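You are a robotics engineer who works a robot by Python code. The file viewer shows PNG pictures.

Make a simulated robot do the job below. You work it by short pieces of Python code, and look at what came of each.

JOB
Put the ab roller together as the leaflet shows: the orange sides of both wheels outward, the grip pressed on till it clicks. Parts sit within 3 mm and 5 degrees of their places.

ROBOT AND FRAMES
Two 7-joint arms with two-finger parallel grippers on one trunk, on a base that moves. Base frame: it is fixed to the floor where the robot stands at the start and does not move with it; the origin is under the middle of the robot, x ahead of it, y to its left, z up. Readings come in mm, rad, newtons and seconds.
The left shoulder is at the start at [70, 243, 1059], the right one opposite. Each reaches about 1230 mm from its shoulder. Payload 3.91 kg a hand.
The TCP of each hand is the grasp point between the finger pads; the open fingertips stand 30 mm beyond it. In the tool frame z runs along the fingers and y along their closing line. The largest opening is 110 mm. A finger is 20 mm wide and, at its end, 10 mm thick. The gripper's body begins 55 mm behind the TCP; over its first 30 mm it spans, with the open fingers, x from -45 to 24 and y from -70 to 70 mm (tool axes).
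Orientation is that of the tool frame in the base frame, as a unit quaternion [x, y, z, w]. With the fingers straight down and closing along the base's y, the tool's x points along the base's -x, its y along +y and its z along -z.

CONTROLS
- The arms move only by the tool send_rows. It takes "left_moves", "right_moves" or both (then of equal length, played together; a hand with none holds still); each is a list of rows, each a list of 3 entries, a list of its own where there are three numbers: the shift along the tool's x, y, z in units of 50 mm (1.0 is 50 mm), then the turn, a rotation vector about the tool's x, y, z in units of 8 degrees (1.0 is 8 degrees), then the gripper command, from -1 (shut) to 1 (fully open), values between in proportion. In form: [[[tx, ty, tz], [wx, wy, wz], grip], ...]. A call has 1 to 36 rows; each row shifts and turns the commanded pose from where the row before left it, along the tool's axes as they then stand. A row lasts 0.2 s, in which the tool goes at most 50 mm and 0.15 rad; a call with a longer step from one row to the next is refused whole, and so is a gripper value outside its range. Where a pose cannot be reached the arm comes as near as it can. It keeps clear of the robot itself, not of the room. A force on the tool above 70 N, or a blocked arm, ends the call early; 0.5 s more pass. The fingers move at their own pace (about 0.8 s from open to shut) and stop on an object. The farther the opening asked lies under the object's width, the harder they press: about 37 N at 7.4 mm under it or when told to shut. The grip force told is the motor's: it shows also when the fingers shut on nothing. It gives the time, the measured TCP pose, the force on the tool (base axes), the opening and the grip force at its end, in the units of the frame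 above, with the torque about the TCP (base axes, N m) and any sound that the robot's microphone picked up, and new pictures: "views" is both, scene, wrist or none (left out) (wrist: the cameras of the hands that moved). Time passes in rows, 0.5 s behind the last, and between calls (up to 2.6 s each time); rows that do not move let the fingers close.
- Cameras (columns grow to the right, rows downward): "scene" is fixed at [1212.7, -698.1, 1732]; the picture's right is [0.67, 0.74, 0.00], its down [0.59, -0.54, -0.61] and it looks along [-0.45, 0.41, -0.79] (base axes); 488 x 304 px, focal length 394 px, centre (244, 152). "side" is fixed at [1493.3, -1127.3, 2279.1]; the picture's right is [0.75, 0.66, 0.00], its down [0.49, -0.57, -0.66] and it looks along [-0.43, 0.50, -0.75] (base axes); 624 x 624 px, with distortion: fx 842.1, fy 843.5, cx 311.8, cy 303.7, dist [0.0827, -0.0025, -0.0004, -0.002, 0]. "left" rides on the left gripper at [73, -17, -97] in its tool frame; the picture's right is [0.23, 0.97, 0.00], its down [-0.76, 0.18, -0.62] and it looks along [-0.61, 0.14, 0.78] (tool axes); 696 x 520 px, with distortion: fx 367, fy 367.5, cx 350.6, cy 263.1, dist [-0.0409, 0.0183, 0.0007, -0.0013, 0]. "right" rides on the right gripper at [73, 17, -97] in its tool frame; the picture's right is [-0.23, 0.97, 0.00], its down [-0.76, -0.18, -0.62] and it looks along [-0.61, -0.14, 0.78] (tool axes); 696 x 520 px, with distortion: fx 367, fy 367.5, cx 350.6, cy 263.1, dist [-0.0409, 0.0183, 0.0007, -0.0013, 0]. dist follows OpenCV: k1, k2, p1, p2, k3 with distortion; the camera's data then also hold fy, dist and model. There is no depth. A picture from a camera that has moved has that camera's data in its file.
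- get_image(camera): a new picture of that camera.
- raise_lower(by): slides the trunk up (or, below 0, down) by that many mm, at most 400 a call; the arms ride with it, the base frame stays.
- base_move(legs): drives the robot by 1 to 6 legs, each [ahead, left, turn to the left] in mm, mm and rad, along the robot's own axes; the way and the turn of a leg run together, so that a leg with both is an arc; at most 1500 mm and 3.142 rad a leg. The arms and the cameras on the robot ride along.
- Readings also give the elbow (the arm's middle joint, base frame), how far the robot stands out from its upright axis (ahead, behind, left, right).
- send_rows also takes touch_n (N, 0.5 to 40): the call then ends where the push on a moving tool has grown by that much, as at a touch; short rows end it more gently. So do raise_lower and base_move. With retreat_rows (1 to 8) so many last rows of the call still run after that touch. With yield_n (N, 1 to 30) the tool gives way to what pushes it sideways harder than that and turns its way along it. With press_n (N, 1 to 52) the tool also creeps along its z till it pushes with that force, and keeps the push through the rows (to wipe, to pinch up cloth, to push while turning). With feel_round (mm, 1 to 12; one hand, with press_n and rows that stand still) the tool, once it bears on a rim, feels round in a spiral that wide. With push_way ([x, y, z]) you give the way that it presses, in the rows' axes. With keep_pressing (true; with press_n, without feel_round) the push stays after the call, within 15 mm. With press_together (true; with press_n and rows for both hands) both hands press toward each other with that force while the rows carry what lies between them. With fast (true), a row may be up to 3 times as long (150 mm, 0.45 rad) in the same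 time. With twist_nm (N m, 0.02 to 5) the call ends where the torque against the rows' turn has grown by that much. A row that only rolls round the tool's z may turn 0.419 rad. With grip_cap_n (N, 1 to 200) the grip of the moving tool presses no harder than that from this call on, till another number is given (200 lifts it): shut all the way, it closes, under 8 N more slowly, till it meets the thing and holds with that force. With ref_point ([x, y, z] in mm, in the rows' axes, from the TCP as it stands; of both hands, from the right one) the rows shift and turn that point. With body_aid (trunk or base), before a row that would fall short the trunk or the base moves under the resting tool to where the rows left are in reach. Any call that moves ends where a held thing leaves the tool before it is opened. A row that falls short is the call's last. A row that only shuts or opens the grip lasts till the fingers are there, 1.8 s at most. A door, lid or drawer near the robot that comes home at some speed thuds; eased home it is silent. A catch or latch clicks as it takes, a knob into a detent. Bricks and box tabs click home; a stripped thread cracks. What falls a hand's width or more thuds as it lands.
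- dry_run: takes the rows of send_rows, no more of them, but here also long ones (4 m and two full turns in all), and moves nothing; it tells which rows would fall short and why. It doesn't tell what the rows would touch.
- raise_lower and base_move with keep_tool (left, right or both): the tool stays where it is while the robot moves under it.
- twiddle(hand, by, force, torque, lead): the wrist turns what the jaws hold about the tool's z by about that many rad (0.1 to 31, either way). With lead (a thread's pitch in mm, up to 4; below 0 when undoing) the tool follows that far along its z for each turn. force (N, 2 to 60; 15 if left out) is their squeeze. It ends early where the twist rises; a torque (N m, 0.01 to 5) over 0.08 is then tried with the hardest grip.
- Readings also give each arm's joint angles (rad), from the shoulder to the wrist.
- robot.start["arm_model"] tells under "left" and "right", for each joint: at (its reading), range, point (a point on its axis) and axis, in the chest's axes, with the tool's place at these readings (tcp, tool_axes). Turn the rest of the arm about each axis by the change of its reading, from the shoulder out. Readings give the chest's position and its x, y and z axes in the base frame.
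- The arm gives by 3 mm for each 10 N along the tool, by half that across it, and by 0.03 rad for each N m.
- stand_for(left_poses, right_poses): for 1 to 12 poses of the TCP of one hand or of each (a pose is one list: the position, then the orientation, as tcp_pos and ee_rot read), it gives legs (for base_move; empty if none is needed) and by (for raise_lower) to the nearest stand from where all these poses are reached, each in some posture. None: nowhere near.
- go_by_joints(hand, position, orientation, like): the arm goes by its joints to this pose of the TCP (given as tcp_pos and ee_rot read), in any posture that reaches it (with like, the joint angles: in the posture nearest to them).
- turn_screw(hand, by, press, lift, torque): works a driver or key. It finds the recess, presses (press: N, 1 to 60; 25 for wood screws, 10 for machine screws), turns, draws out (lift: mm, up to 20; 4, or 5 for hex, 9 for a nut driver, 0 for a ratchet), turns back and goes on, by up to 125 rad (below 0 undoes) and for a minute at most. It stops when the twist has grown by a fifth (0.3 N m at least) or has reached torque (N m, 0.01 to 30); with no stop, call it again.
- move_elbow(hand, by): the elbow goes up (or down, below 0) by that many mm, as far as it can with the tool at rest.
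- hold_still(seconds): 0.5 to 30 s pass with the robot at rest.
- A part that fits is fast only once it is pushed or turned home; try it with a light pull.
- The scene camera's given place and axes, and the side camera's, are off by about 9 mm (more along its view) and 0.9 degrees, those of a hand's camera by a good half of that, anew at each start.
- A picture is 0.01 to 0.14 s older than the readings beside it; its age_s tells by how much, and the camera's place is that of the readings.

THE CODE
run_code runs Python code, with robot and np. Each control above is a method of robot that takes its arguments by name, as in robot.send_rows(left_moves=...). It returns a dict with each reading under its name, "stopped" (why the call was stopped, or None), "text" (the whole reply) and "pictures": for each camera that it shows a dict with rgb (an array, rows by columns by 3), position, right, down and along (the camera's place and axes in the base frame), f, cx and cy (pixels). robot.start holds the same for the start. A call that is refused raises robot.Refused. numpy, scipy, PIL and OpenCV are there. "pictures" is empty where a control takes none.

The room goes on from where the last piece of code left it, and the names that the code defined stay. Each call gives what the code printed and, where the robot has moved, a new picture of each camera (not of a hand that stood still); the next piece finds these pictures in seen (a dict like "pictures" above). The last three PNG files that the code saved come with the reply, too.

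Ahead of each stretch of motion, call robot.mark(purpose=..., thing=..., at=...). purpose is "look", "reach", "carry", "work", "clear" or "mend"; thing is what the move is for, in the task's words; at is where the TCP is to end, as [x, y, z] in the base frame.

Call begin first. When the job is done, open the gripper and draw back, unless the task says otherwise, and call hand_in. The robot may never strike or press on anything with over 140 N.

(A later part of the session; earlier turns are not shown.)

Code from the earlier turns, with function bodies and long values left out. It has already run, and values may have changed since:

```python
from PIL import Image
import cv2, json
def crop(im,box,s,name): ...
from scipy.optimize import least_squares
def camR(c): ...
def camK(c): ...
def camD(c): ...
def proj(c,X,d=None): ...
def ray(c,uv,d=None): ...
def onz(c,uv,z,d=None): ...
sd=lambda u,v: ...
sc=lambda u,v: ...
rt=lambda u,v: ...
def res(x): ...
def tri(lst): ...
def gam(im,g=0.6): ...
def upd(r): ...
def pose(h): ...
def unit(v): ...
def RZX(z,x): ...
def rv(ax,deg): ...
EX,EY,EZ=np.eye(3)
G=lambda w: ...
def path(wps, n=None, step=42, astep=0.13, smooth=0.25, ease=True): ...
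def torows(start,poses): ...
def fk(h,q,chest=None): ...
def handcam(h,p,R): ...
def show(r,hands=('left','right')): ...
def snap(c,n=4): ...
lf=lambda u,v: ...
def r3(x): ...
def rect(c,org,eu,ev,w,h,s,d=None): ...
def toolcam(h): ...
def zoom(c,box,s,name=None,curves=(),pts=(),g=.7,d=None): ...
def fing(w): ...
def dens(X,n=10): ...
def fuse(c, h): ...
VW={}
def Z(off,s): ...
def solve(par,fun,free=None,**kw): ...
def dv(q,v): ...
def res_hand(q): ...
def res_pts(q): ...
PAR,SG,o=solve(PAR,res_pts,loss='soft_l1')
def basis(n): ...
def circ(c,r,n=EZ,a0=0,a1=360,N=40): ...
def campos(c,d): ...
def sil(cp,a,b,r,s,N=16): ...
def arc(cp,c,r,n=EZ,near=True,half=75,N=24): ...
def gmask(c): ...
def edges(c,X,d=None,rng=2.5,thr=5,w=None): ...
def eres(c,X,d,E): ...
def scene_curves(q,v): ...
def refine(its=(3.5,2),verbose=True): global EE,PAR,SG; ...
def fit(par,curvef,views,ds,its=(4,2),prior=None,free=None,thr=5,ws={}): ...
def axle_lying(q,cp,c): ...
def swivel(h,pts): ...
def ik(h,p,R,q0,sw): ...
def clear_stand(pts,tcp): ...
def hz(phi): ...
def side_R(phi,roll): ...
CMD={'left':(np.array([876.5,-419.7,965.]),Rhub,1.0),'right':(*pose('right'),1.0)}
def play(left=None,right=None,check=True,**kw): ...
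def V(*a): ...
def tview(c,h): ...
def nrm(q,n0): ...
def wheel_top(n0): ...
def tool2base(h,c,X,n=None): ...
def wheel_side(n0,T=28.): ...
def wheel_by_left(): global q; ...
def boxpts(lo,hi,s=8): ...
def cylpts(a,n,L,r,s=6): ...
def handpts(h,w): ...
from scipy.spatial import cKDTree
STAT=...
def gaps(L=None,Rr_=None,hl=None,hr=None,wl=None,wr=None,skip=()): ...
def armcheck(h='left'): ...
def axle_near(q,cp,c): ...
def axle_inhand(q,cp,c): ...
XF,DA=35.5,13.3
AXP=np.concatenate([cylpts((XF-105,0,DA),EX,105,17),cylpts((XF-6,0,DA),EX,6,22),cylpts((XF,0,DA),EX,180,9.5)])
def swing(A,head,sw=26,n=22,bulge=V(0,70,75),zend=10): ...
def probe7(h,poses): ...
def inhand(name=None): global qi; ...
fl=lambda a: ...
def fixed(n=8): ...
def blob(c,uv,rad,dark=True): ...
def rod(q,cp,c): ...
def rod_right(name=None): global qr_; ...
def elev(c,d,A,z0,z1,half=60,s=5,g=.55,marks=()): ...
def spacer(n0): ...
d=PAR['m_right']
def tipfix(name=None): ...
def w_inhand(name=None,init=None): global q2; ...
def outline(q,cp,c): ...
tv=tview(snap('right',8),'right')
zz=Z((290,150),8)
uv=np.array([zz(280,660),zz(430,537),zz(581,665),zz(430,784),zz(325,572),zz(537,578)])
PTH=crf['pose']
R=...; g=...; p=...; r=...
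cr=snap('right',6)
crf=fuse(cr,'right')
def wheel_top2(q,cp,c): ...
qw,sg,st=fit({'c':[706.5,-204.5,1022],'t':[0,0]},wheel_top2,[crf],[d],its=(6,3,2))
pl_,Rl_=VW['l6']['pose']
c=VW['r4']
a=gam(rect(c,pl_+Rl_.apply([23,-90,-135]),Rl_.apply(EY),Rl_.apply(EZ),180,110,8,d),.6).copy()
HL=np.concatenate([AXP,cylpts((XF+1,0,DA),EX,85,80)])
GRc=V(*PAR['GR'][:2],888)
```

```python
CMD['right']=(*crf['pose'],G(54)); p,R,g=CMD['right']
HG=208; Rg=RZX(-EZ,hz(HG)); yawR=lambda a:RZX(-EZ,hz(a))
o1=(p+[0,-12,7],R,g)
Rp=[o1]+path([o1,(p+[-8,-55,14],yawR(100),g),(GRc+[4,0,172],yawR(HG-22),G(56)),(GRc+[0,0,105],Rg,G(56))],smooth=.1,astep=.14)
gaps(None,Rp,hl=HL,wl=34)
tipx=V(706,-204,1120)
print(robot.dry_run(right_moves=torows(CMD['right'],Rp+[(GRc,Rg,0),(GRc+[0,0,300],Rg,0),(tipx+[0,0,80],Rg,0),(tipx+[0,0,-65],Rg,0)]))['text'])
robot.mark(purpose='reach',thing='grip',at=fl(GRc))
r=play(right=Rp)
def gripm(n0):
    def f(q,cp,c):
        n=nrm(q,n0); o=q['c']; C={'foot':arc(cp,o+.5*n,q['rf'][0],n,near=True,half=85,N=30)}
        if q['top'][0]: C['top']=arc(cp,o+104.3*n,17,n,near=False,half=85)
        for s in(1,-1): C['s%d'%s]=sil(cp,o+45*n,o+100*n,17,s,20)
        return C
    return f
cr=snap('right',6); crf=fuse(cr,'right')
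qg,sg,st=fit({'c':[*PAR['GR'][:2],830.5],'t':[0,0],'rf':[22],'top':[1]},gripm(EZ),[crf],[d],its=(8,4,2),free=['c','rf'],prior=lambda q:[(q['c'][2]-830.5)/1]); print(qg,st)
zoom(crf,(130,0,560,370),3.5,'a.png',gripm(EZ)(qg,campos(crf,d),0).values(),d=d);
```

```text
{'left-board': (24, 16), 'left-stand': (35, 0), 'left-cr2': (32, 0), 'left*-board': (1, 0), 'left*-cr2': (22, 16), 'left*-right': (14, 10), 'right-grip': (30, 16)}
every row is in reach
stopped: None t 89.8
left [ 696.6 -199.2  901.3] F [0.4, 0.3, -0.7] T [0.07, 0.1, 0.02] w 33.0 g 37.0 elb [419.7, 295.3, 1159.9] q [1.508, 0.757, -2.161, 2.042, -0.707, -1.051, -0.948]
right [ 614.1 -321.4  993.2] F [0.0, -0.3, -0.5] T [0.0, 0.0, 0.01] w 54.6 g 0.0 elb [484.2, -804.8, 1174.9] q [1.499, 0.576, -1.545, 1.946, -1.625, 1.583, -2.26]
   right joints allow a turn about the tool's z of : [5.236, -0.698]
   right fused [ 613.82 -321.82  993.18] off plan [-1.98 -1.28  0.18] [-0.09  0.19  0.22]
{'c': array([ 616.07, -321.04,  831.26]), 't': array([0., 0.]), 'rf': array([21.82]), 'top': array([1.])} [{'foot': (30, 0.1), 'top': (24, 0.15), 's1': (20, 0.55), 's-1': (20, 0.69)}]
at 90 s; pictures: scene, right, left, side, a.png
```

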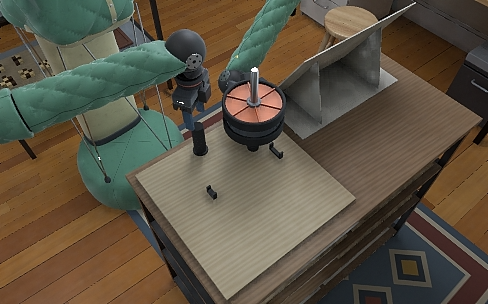

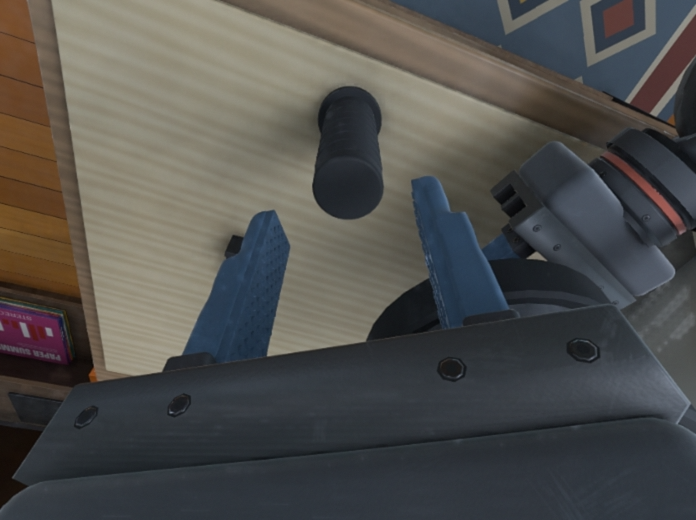

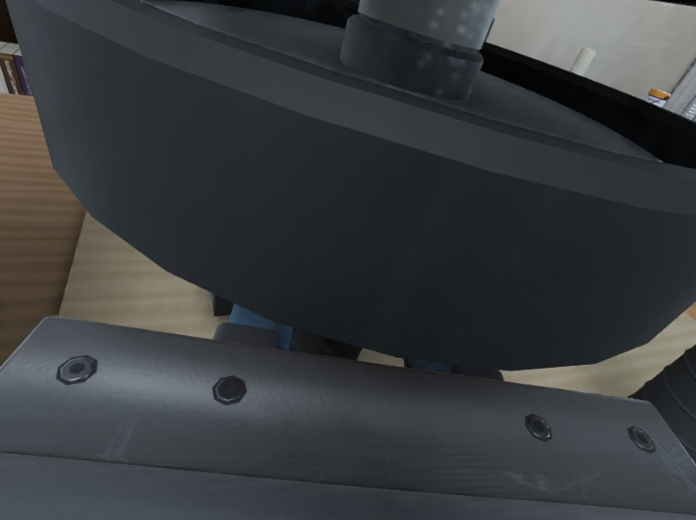

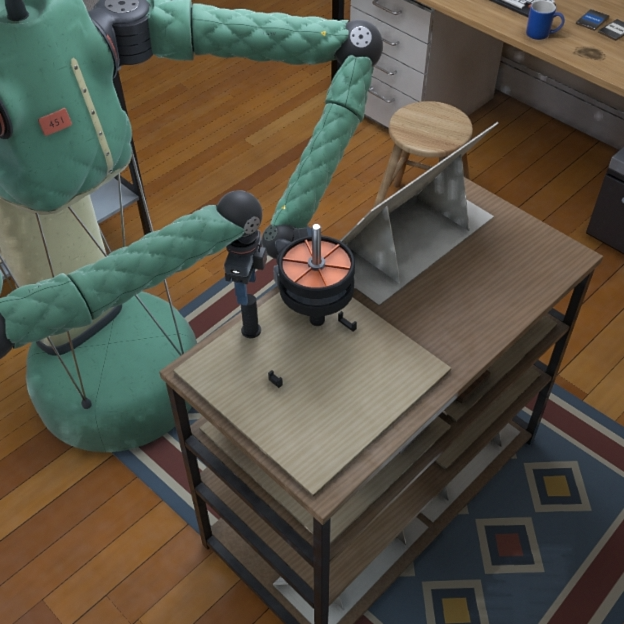

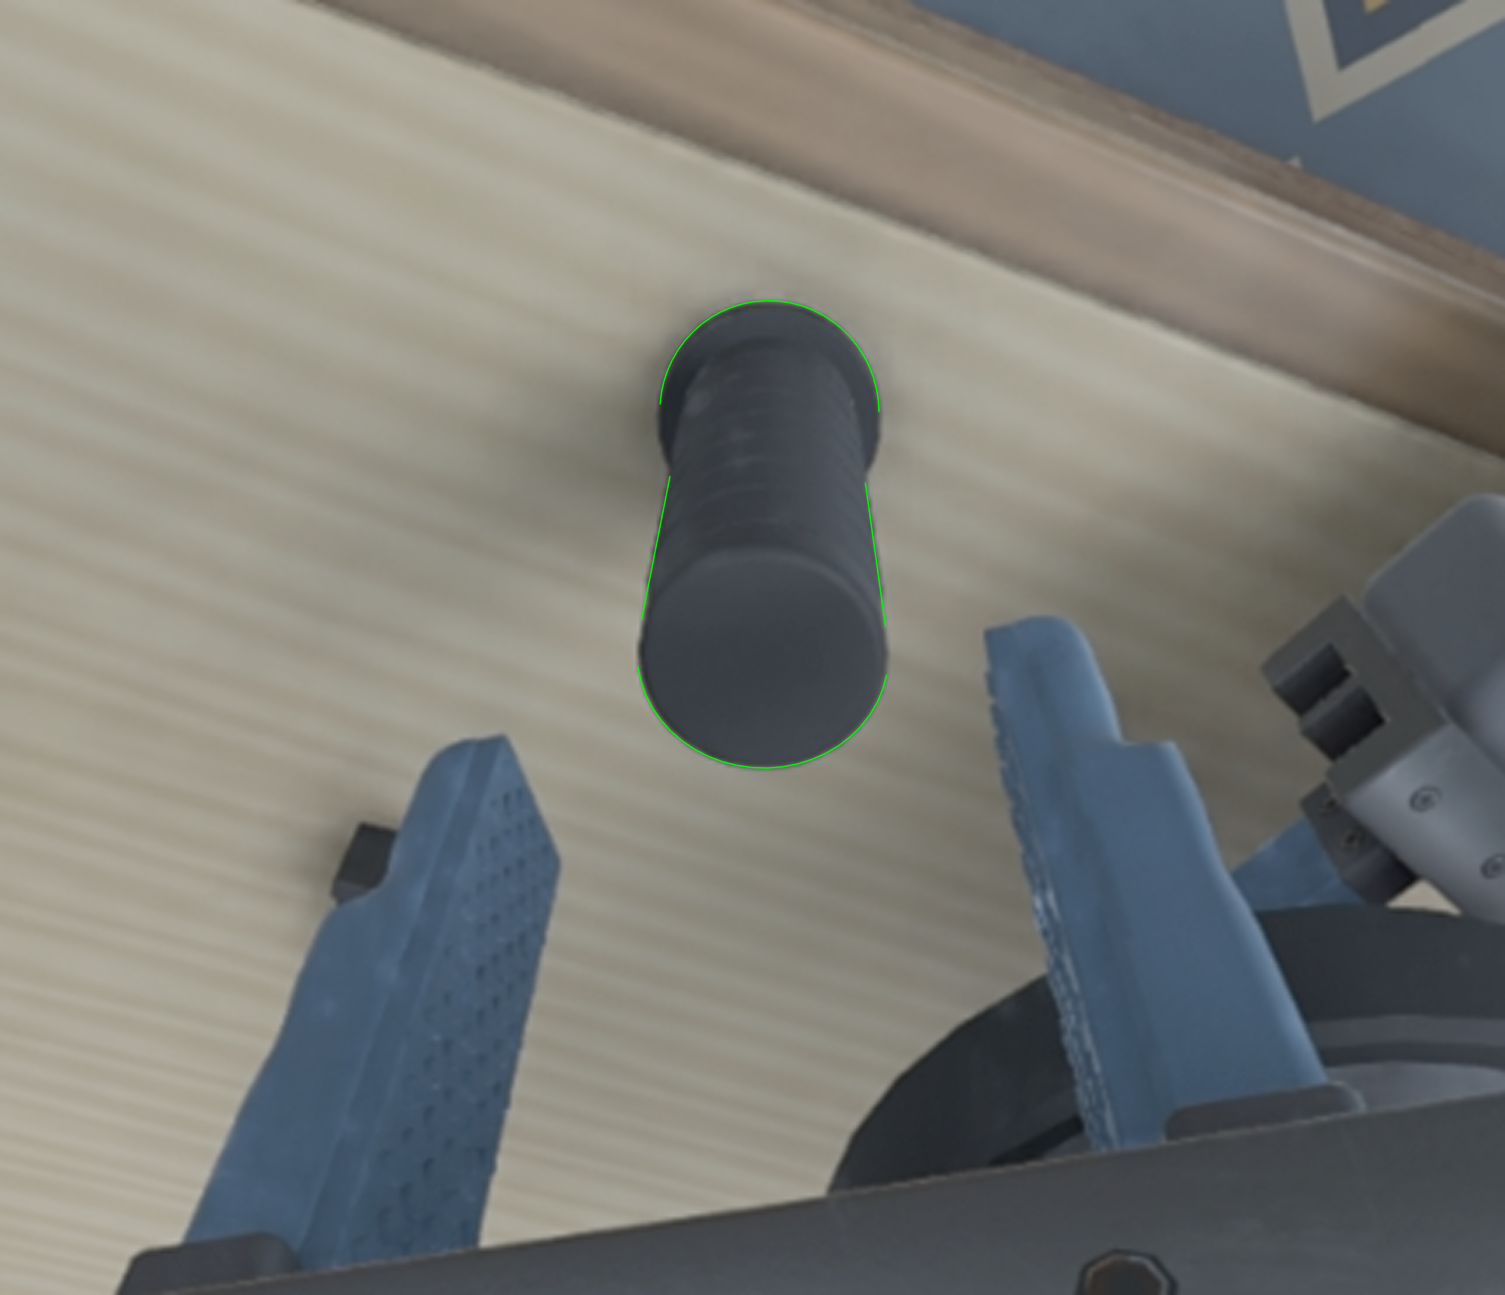

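```python
p,R,g=CMD['right']; CMD['right']=(.6*p+.4*crf['pose'][0],R,g)
GRc=V(616,-320.9,886)
pl=path([CMD['right'],(GRc+[0,0,5],Rg,G(52))],n=5)+[(GRc,Rg,G(52))]
gaps(None,pl,hl=HL,wl=34)
r=play(right=pl)
def g_inhand(name=None,init=None):
    global qg
    cr=snap('right',6); tv=tview(cr,'right'); q0=init or qg; z0=q0['c'][2]
    def f(q,cp,c):
        n=nrm(q,-EZ); o=q['c']; C={'foot':arc(cp,o+.5*n,21.8,n,near=True,half=88,N=40)}
        for s in(1,-1): C['s%d'%s]=sil(cp,o+25*n,o+45*n,17,s,10)
        return C
    qg,sg,st=fit(q0,f,[tv],[d],its=(8,4,2),free=['c'],prior=lambda q:[(q['c'][2]-z0)/.5]); print('grip in hand',qg['c'],st)
    if name: zoom(tv,(230,90,470,360),4.5,name,f(qg,campos(tv,d),0).values(),d=d,g=.55)
    return cr
zt_=fuse(snap('right',1),'right')['pose'][0][2]
cr=g_inhand('a.png',{'c':V(0,0,zt_-830.8),'t':[0,0]})
p,R,g=CMD['right']; e=qg['c']*[1,1,0]
if r['stopped'] is None and np.abs(e).max()<4:
    p=p+R.apply(np.where(np.abs(e)>.7,e*.75,0))
    r=play(right=[(p,R,G(44)),(p,R,-1),(p,R,-1)])
    GRref=g_inhand('b.png')
```

```text
{'left-board': (24, 5), 'left-stand': (35, 0), 'left-cr2': (32, 0), 'left-right': (21, 5), 'left*-board': (1, 0), 'left*-cr2': (22, 5), 'left*-right': (18, 2), 'right-board': (26, 5), 'right-grip': (6, 5)}
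stopped: None t 91.4
left [ 696.6 -199.2  901.3] F [0.6, 0.7, -0.7] T [0.02, 0.09, 0.03] w 33.0 g 36.9 elb [419.7, 295.3, 1159.9] q [1.508, 0.757, -2.161, 2.042, -0.707, -1.051, -0.948]
right [ 617.3 -322.   882.8] F [0.6, 0.9, -0.5] T [-0.04, 0.02, 0.0] w 51.6 g 0.1 elb [481.6, -800.6, 1125.7] q [1.396, 0.565, -1.628, 1.906, -1.756, 1.48, -2.274]
   right joints allow a turn about the tool's z of : [5.411, -0.698]
   right fused [ 617.04 -321.61  883.53] off plan [ 1.04 -0.71 -2.47] [-0.16  0.14  0.15]
grip in hand [-0.67  1.51 52.26] [{'foot': (40, 0.15), 's1': (9, 1.2), 's-1': (9, 0.85)}]
stopped: None t 92.3
left [ 696.6 -199.2  901.3] F [0.0, 1.1, -1.5] T [0.05, 0.07, -0.05] w 33.0 g 36.7 elb [419.7, 295.3, 1159.9] q [1.508, 0.757, -2.161, 2.042, -0.707, -1.051, -0.948]
right [ 615.5 -321.   884.6] F [0.4, 1.0, 0.7] T [0.01, 0.0, -0.03] w 33.1 g 36.7 elb [482.3, -799.9, 1126.1] q [1.396, 0.564, -1.628, 1.908, -1.758, 1.482, -2.271]
   left_mean force : [0.63, 0.53, -1.45]
   right_mean force : [0.19, -0.64, 0.8]
   right joints allow a turn about the tool's z of : [5.411, -0.698]
   right fused [ 615.86 -321.16  884.79] off plan [ 0.39 -1.26 -1.21] [-0.21  0.05  0.11]
grip in hand [-0.96 -0.13 52.  ] [{'foot': (36, 0.15), 's1': (9, 0.35)}]
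at 92 s; pictures: scene, right, left, side, a.png, b.png
```

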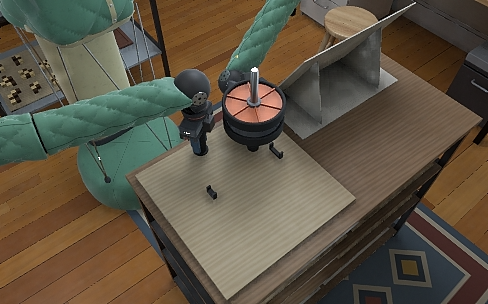

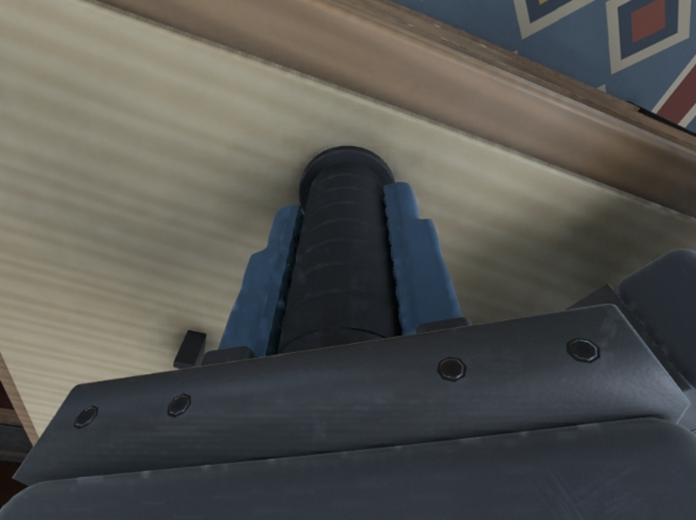

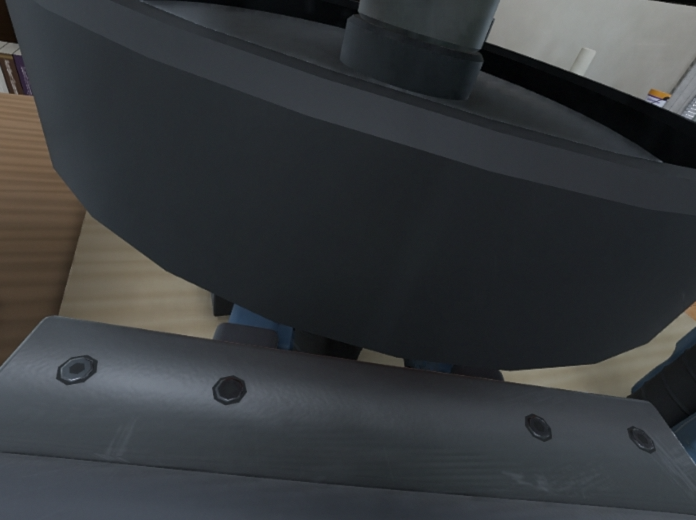

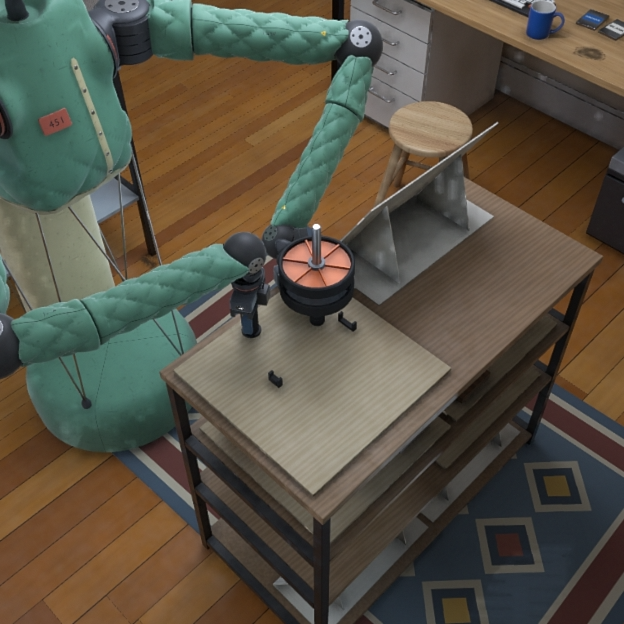

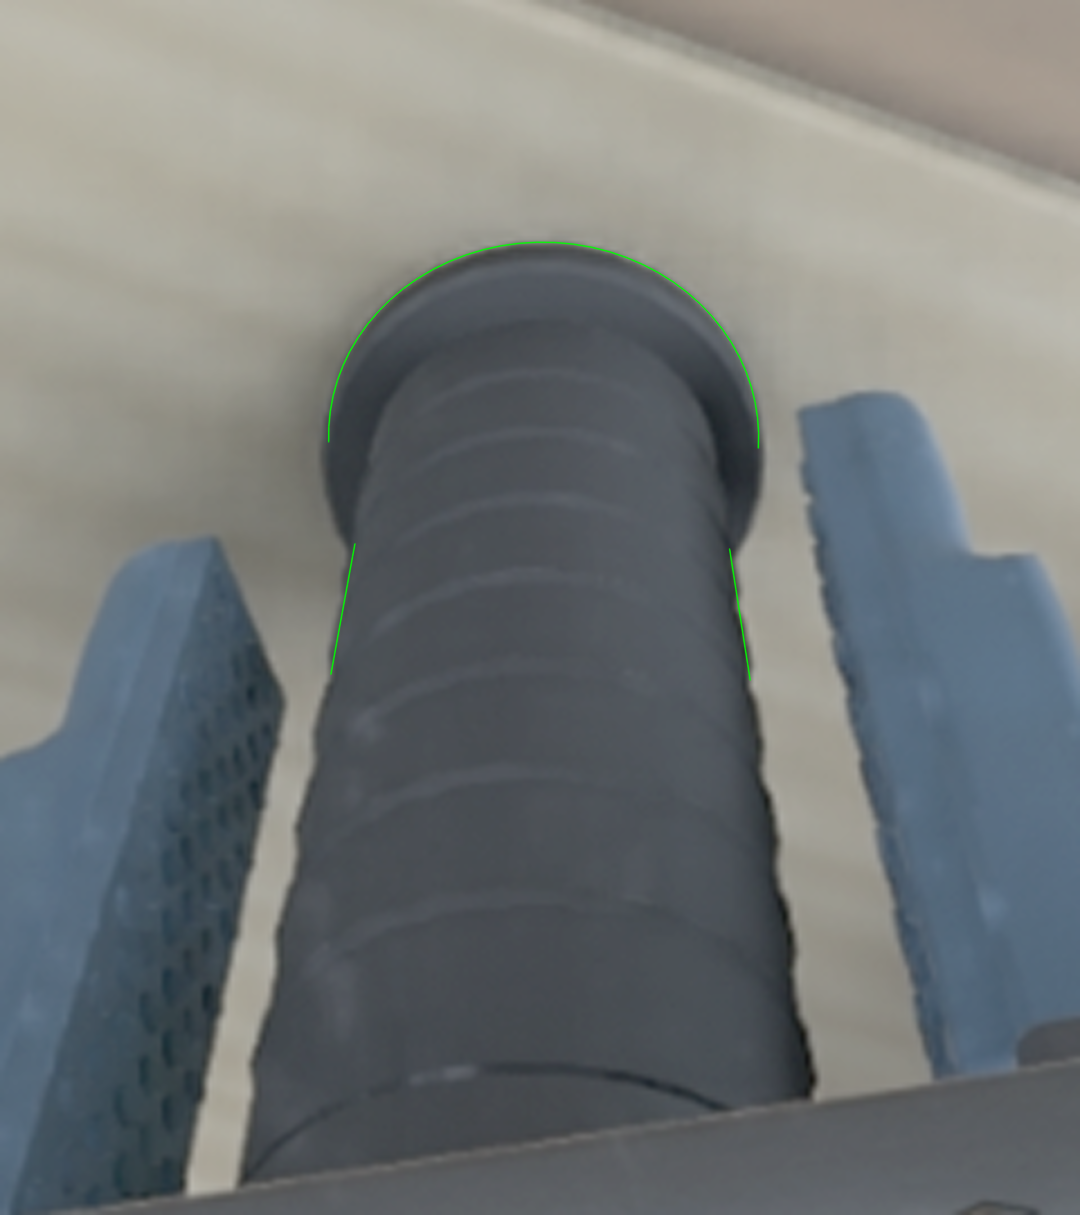

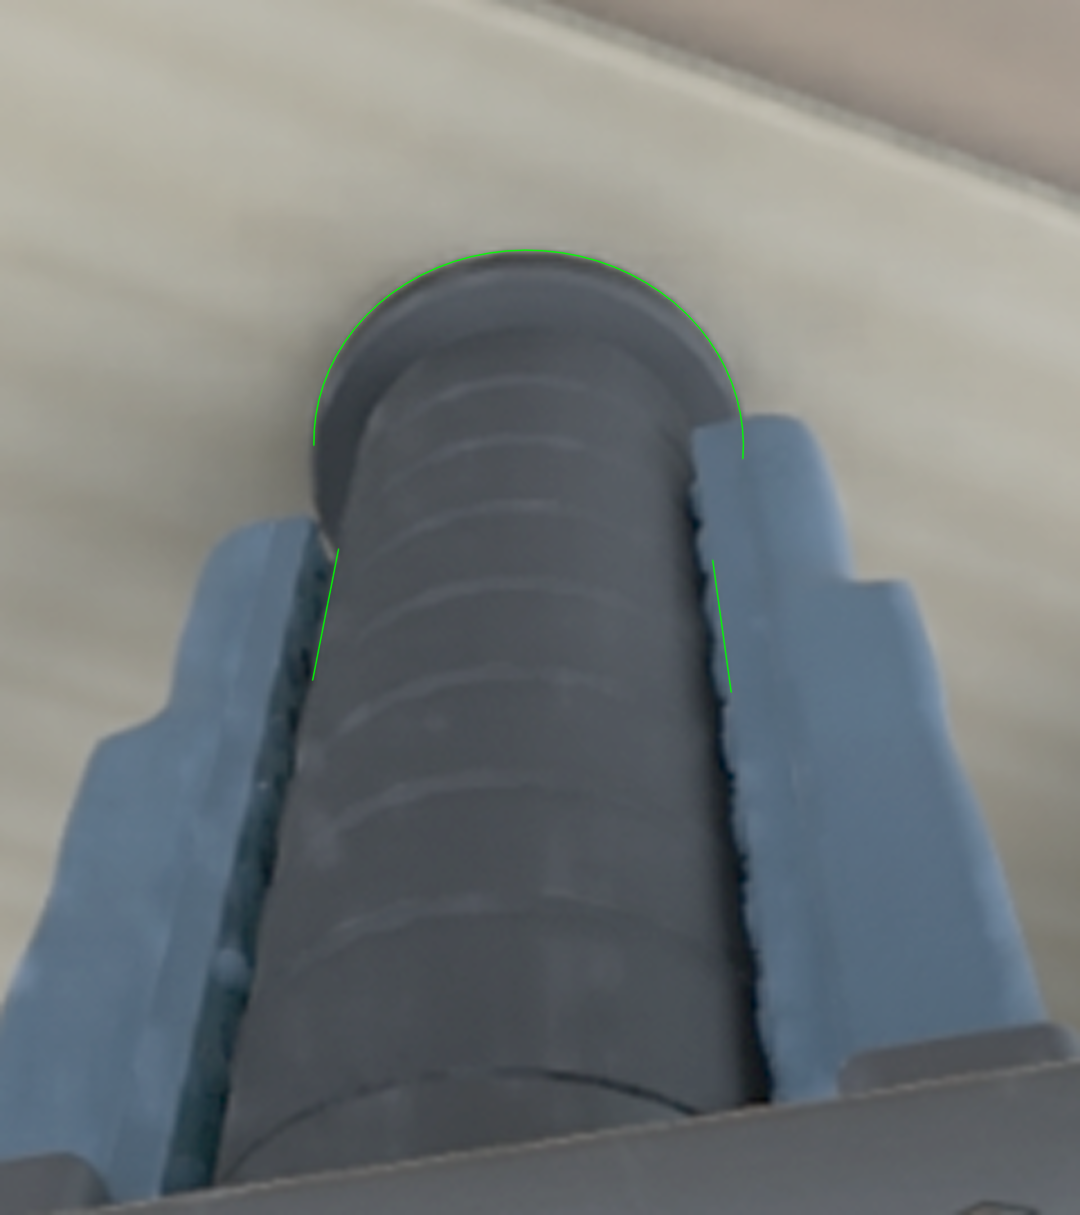

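```python
TIP=tipfix('b.png'); F5=fixed(); print(TIP)
TIPg=V(706.1,-204.1,1120); GB=V(-1.3,-.15,53); GP=np.concatenate([cylpts(GB,-EZ,105,17),cylpts(GB,-EZ,6,22)])
pab=TIPg+[0,0,9]-Rg.apply(GB); STAT.pop('grip',None)
p,R,g=CMD['right']; CMD['right']=((p+fuse(GRref,'right')['pose'][0])/2,R,g); p=CMD['right'][0]
Rp=path([CMD['right'],(V(616,-321,1030),R,g),(V(650,-275,1185),R,g),(pab+[-18,-24,22],R,g),(pab+[0,0,14],R,g)],smooth=.1)+[(pab+[0,0,5],R,g),(pab,R,g)]
gaps(None,Rp,hl=HL,hr=GP,wl=34,wr=34)
robot.mark(purpose='carry',thing='grip',at=fl(pab-[0,0,108]))
r=play(right=Rp)
cr=snap('right',8); crf=fuse(cr,'right'); p,R=crf['pose']; gb=p+R.apply(GB)
def wheel_top3(q,cp,c):
    n=nrm(q,EZ); o=q['c']; u,v=basis(n); w=cp-o; a=np.degrees(np.arctan2(w@v,w@u))
    return {'web':circ(o-9.1*n,71.1,n,a-125,a+125,N=90),'hubfoot':arc(cp,o-9.1*n,18,n,near=True,half=55),'t1':circ(o-1.4*n,79.5,n,a+50,a+125,N=30),'t2':circ(o-1.4*n,79.5,n,a-125,a-50,N=30)}
qw2,sg,st=fit(qw,wheel_top3,[crf],[d],its=(6,3,2),prior=lambda q:np.r_[(q['c'][2]-1020.4)/1.,(q['t']-qw['t'])/.004]); print('wheel',qw2['c'],np.degrees(qw2['t']),st,'grip mouth',gb)
cp=campos(crf,d)
Image.fromarray(np.hstack([zoom(crf,(290,60,410,200),7,None,d=d),zoom(crf,(290,60,410,200),7,None,[sil(cp,qw2['c'],qw2['c']+60*EZ,9.3,s) for s in(1,-1)]+[circ(qw2['c'],18),circ(gb,21.8)],d=d)])).save('a.png')
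F6=fixed(); ims_=[]
for c in('side','scene'):
    for F,z,ctr,rr in((F5,1120,TIPg,7),(F6,gb[2]+.5,gb,21.8)):
        ru=np.array(F[c]['right']); dn=np.cross(ru,EZ)
        a=gam(rect(F[c],V(*ctr[:2],z)-30*ru-30*dn,ru,dn,60,110,7,PAR['m_'+c]),.6).copy()
        cv2.circle(a,(210,210),int(rr*7),(0,255,0),1,cv2.LINE_AA); ims_.append(a)
Image.fromarray(np.hstack(ims_)).save('c.png')
```

```text
tip shift [array([-0.44,  0.52,  0.  ]), array([-0.85,  0.92,  0.  ])]
[ 706.26 -203.28 1120.  ]
{'left-board': (24, 12), 'left-stand': (35, 0), 'left-cr2': (32, 0), 'left-right': (38, 0), 'left*-board': (1, 0), 'left*-cr2': (22, 12), 'left*-right': (18, 0), 'left*-right*': (13, 12), 'right*-board': (23, 0)}
stopped: None t 95.4
left [ 696.6 -199.   901.3] F [0.9, -0.8, -1.7] T [-0.01, 0.01, 0.02] w 33.0 g 36.9 elb [419.5, 292.4, 1161.6] q [1.506, 0.757, -2.161, 2.042, -0.709, -1.052, -0.946]
right [ 702.8 -204.7 1180.4] F [0.3, 0.9, -0.5] T [-0.01, -0.03, 0.0] w 33.1 g 37.1 elb [534.9, -665.5, 1279.5] q [1.696, 0.3, -1.442, 1.562, -1.449, 1.742, -2.347]
   right joints allow a turn about the tool's z of : [5.411, -0.524]
   right fused [ 703.32 -204.31 1181.21] off plan [-1.56  0.27 -0.79] [-0.28 -0.02  0.13]
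wheel [ 706.74 -203.66 1020.09] [-0.34  0.03] [{'web': (75, 0.22), 'hubfoot': (8, 1.6), 't1': (30, 0.24), 't2': (26, 0.84)}] grip mouth [ 704.56 -204.09 1128.2 ]
at 95 s; pictures: scene, right, left, side, b.png, a.png, c.png
```

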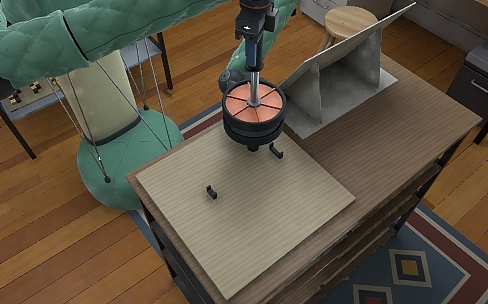

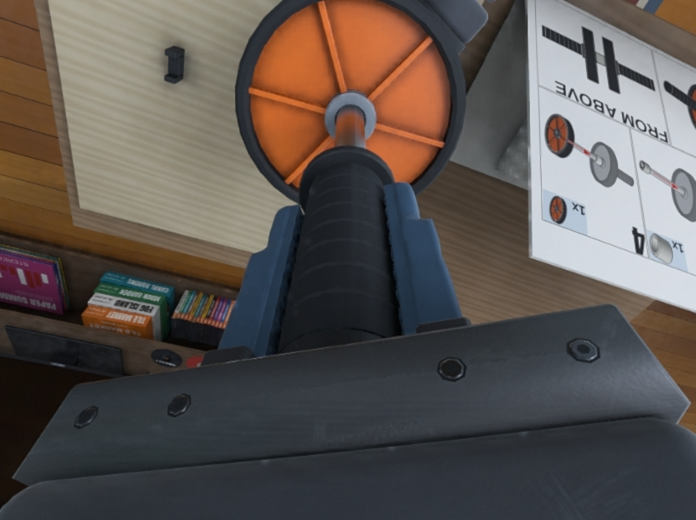

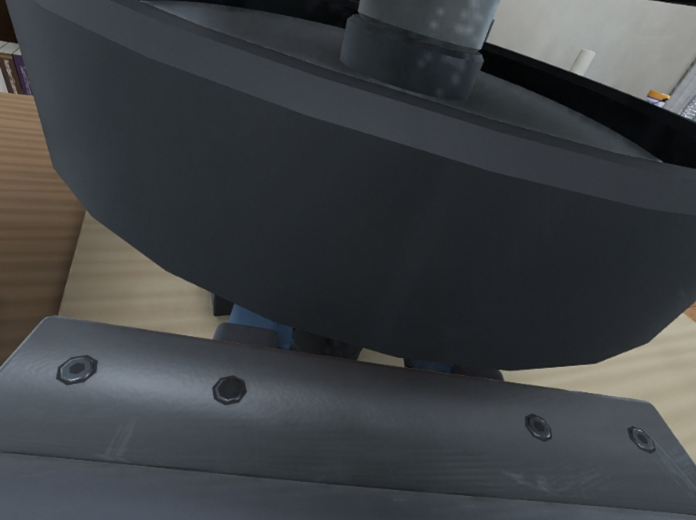

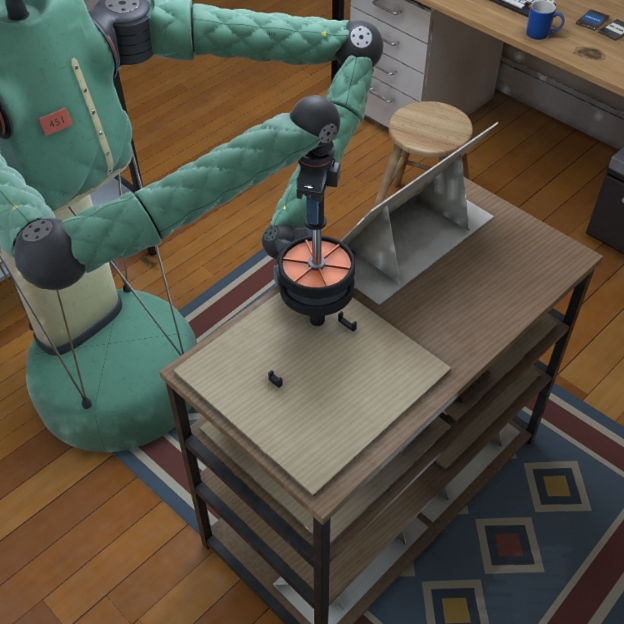

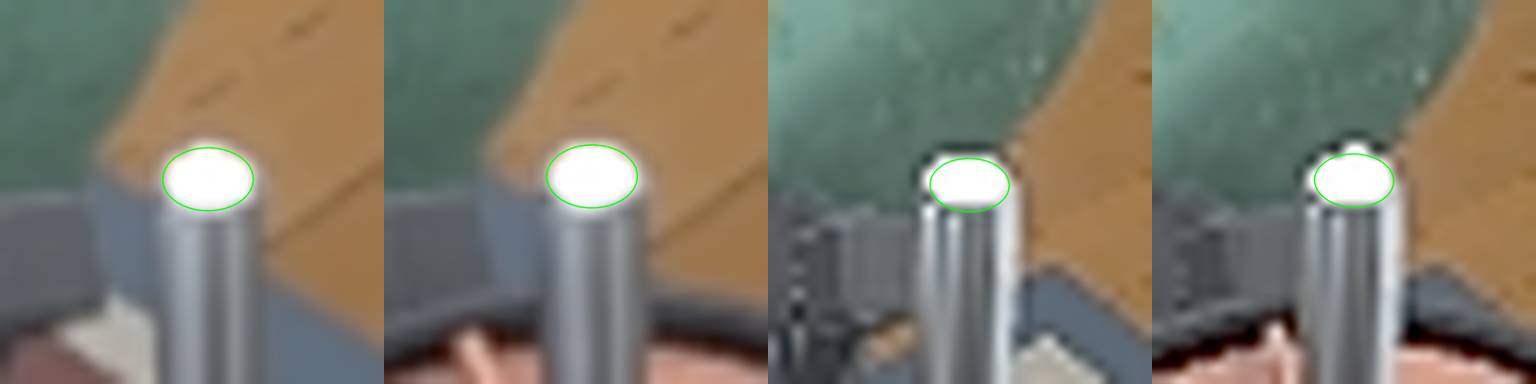

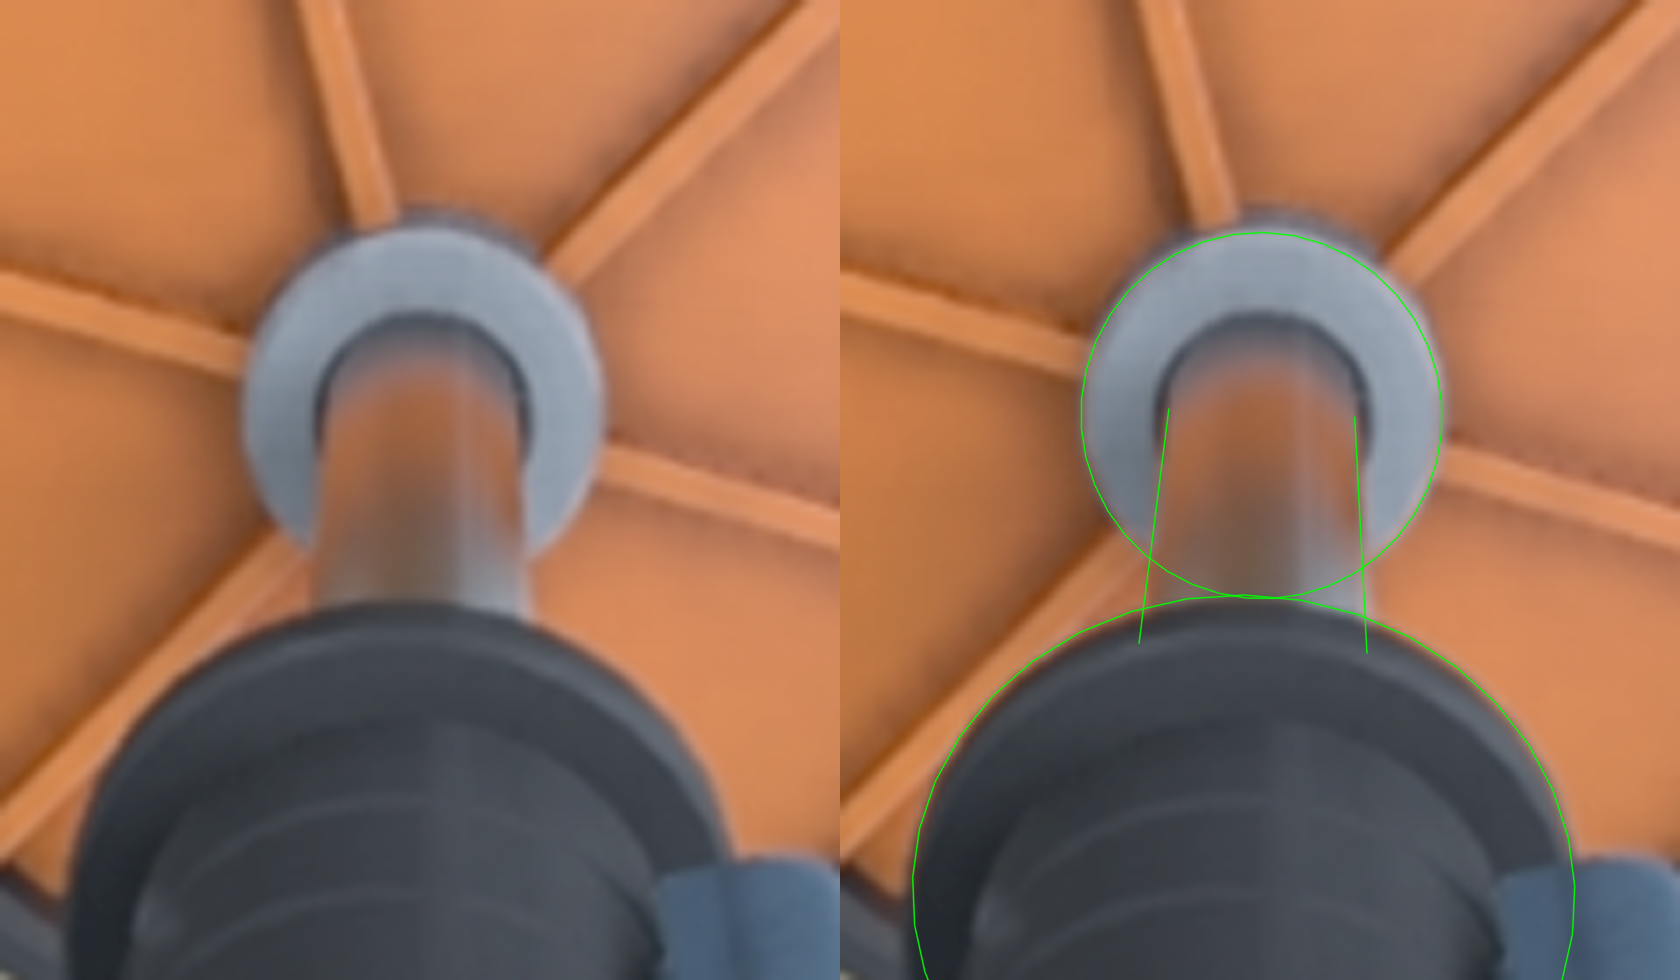

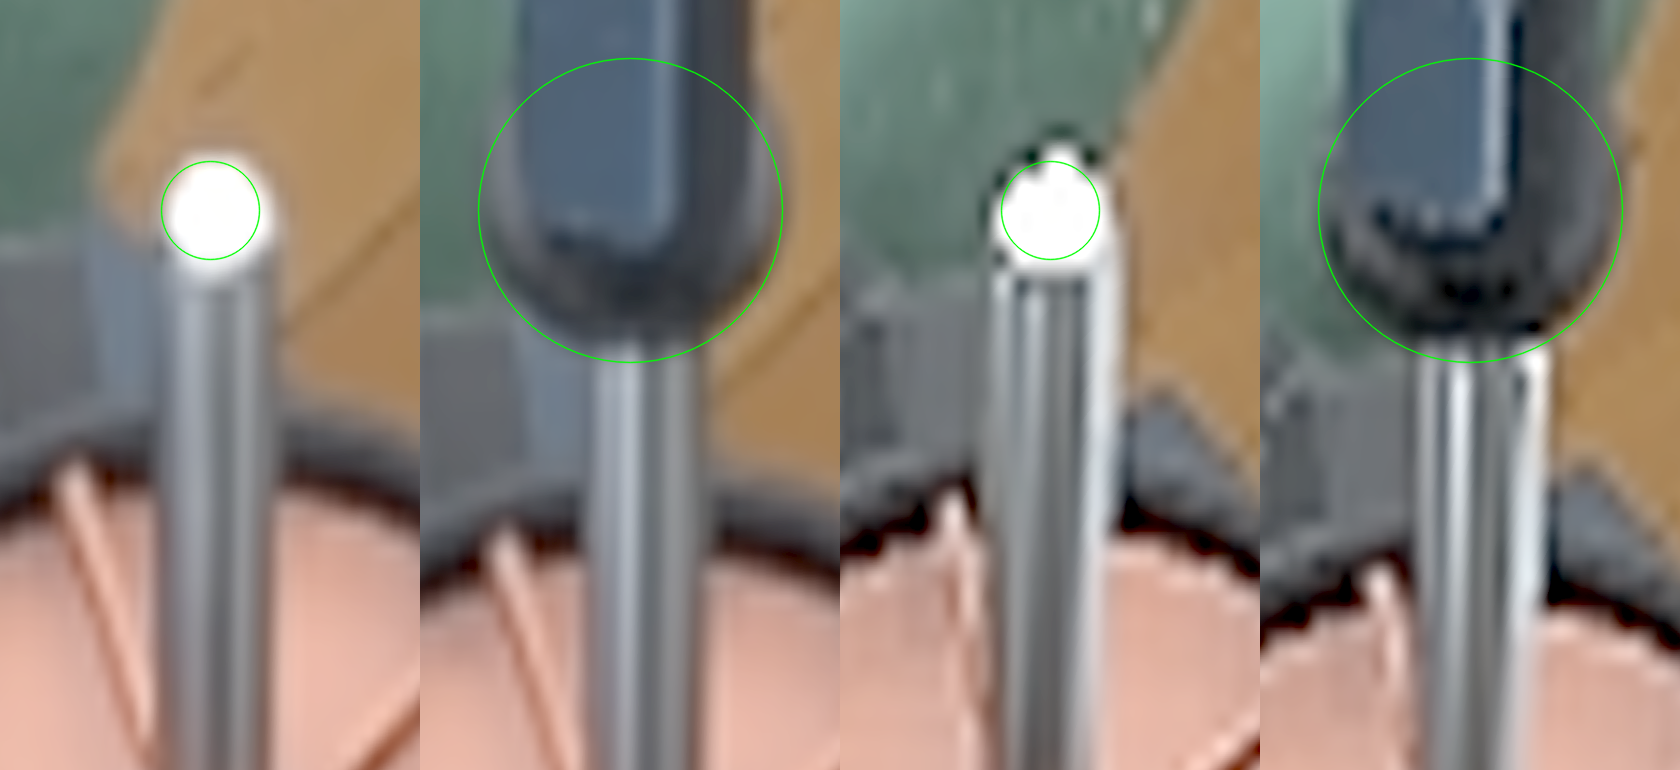

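```python
p,R,g=CMD['right']; p=p+V(1.0,.3,0); PG0=p.copy()
zz_=[3,6,8,10,12,14,17,21]+list(range(26,97,5))+[99,102,104,106,108,110]
r=play(right=[(p+[.4*z/100,0,-z],R,g) for z in zz_],touch_n=6)
print(r['text'])
F7=fixed(4); zoom(F7['side'],(260,170,380,340),6,'a.png');
```

```text
stopped: stopped in row 29 (right hand): the force on the tool changed by as much as was asked; the commanded pose now lies on the row's line, as far along as the tool got t 102.0
left [ 696.8 -199.   901.3] F [-0.9, 0.4, -0.4] T [0.05, 0.16, -0.04] w 33.0 g 37.3 elb [418.9, 293.5, 1161.9] q [1.508, 0.757, -2.161, 2.042, -0.705, -1.051, -0.948]
right [ 707.2 -203.2 1073.9] F [0.7, -1.0, 0.9] T [-0.04, -0.11, -0.01] w 33.1 g 37.2 elb [540.8, -674.3, 1224.0] q [1.592, 0.312, -1.503, 1.597, -1.548, 1.648, -2.342]
   right joints allow a turn about the tool's z of : [5.236, -0.524]
   heard : snap
   stopped in row 29 (right hand) : the force on the tool changed by as much as was asked; the commanded pose now lies on the row's line, as far along as the tool got
   right fused [ 706.35 -203.37 1073.93] off plan [0.02 0.9  1.93] [-0.23 -0.04  0.06]
time: 102.0
left_tcp_pos: [696.8, -199.0, 901.3]
left_ee_rot: [0.69, -0.152, 0.69, 0.154]
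left_ft_force: [-0.9, 0.4, -0.4]
left_torque: [0.05, 0.16, -0.04]
left_gripper_width: 33.0
left_grasp_force: 37.3
left_joint angles: [1.508, 0.757, -2.161, 2.042, -0.705, -1.051, -0.948]
left_elbow: [418.9, 293.5, 1161.9]
right_tcp_pos: [707.2, -203.2, 1073.9]
right_ee_rot: [-0.242, 0.97, -0.002, 0.0]
right_ft_force: [0.7, -1.0, 0.9]
right_torque: [-0.04, -0.11, -0.01]
right_gripper_width: 33.1
right_grasp_force: 37.2
right_joint angles: [1.592, 0.312, -1.503, 1.597, -1.548, 1.648, -2.342]
right_elbow: [540.8, -674.3, 1224.0]
right joints allow a turn about the tool's z of: [5.236, -0.524]
trunk travel left (down, up): [-654.0, 286.0]
robot x, y, heading: [-59.5, -300.0, 0.005]
stands out: [820.0, 271.0, 687.0, 449.0]
chest position: [-65.0, -299.7, 1209.4]
chest axes: [[1.0, 0.0048, 0.004], [-0.0048, 1.0, -0.0013], [-0.004, 0.0013, 1.0]]
heard: snap
stopped in row 29 (right hand): the force on the tool changed by as much as was asked; the commanded pose now lies on the row's line, as far along as the tool got
at 102 s; pictures: scene, right, left, side, a.png
```

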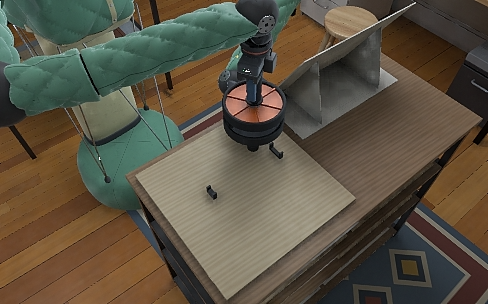

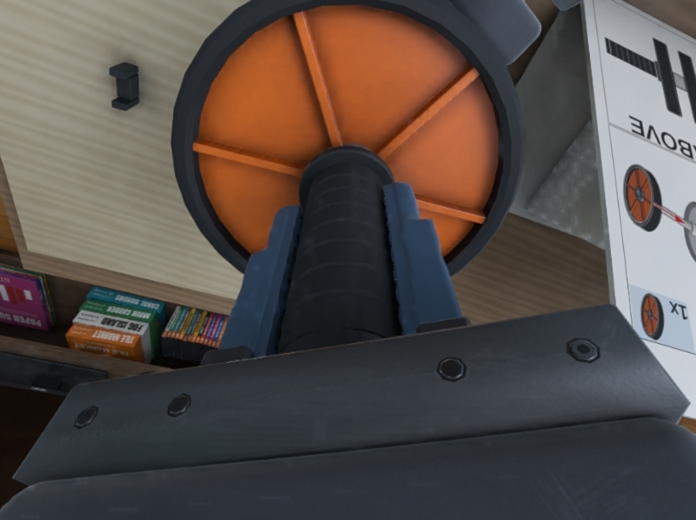

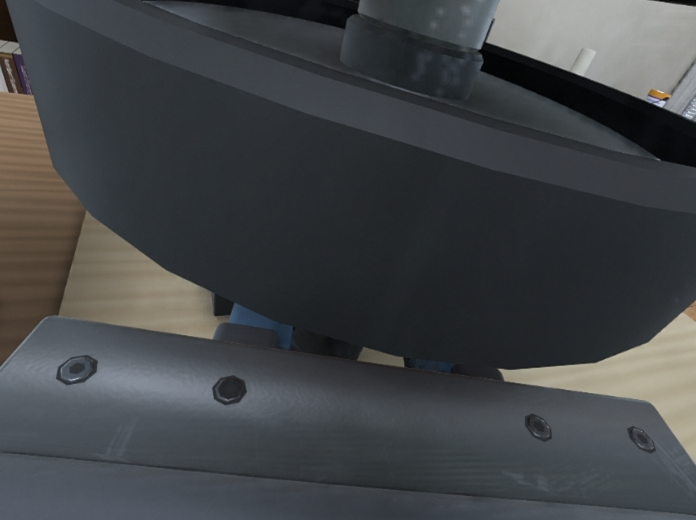

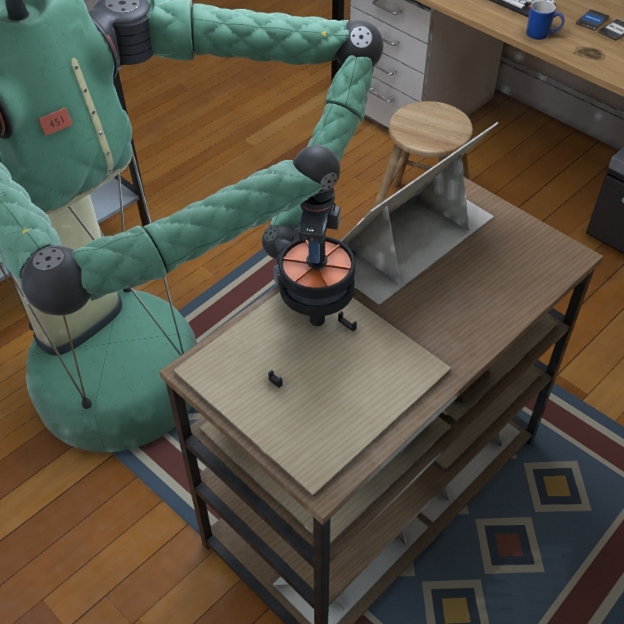

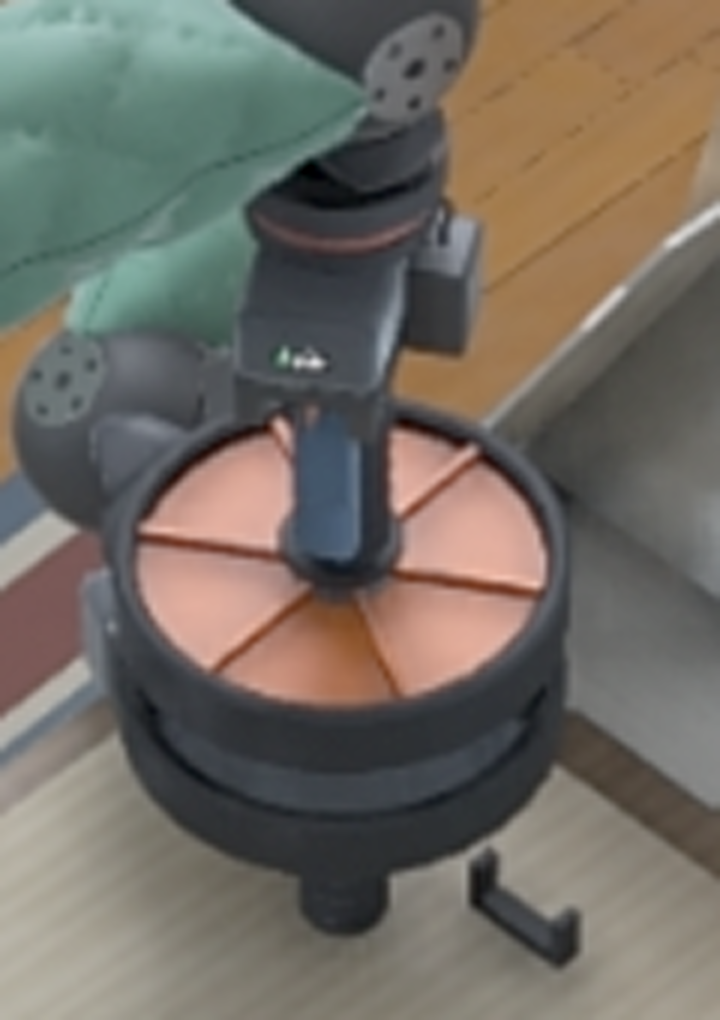

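```python
p,R,g=CMD['right']; PG1=p.copy()
cr=snap('right',6); tv=tview(cr,'right')
def wheel_top4(q,cp,c):
    n=nrm(q,-EZ); o=q['c']; u,v=basis(n); w=cp-o; a=np.degrees(np.arctan2(w@v,w@u))
    return {'web':circ(o-9.1*n,71.1,n,a-115,a+115,N=90),'t1':circ(o-1.4*n,79.5,n,a+55,a+120,N=30),'t2':circ(o-1.4*n,79.5,n,a-120,a-55,N=30)}
qa1,sg,st=fit({'c':GB,'t':[0,0]},wheel_top4,[tv],[d],its=(6,3,2)); print('hub in right hand',qa1['c'],np.degrees(qa1['t']))
robot.mark(purpose='work',thing='grip',at=fl(p+[0,0,5]))
r=play(right=[(p+[0,0,z],R,g) for z in(1.5,3,4.2,5,5,5,5)])
cr2=snap('right',6)
qa2,sg,st=fit(qa1,wheel_top4,[tview(cr2,'right')],[d],its=(6,3,2)); print('hub in right hand',qa2['c'],np.degrees(qa2['t']))
```

```text
hub in right hand [-1.56 -0.01 54.37] [-1.13  0.11]
stopped: None t 103.4
left [ 695.6 -198.   902.8] F [-1.3, 0.7, 2.1] T [-0.11, -0.07, 0.05] w 33.0 g 37.0 elb [418.6, 295.1, 1164.4] q [1.508, 0.757, -2.161, 2.044, -0.709, -1.054, -0.948]
right [ 705.2 -203.9 1075.4] F [0.9, -0.8, -9.3] T [-0.06, -0.14, -0.03] w 33.1 g 37.1 elb [537.8, -671.9, 1224.6] q [1.593, 0.314, -1.503, 1.602, -1.55, 1.648, -2.337]
   left_mean force : [-1.46, -0.17, 2.4]
   right_mean force : [1.13, -0.62, -9.11]
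   right joints allow a turn about the tool's z of : [5.236, -0.524]
   right fused [ 705.43 -204.07 1075.89] off plan [-0.91 -0.7  -3.04] [-0.07 -0.32  0.05]
hub in right hand [-1.58 -0.04 54.36] [-1.14  0.12]
at 103 s; pictures: scene, left, side
```

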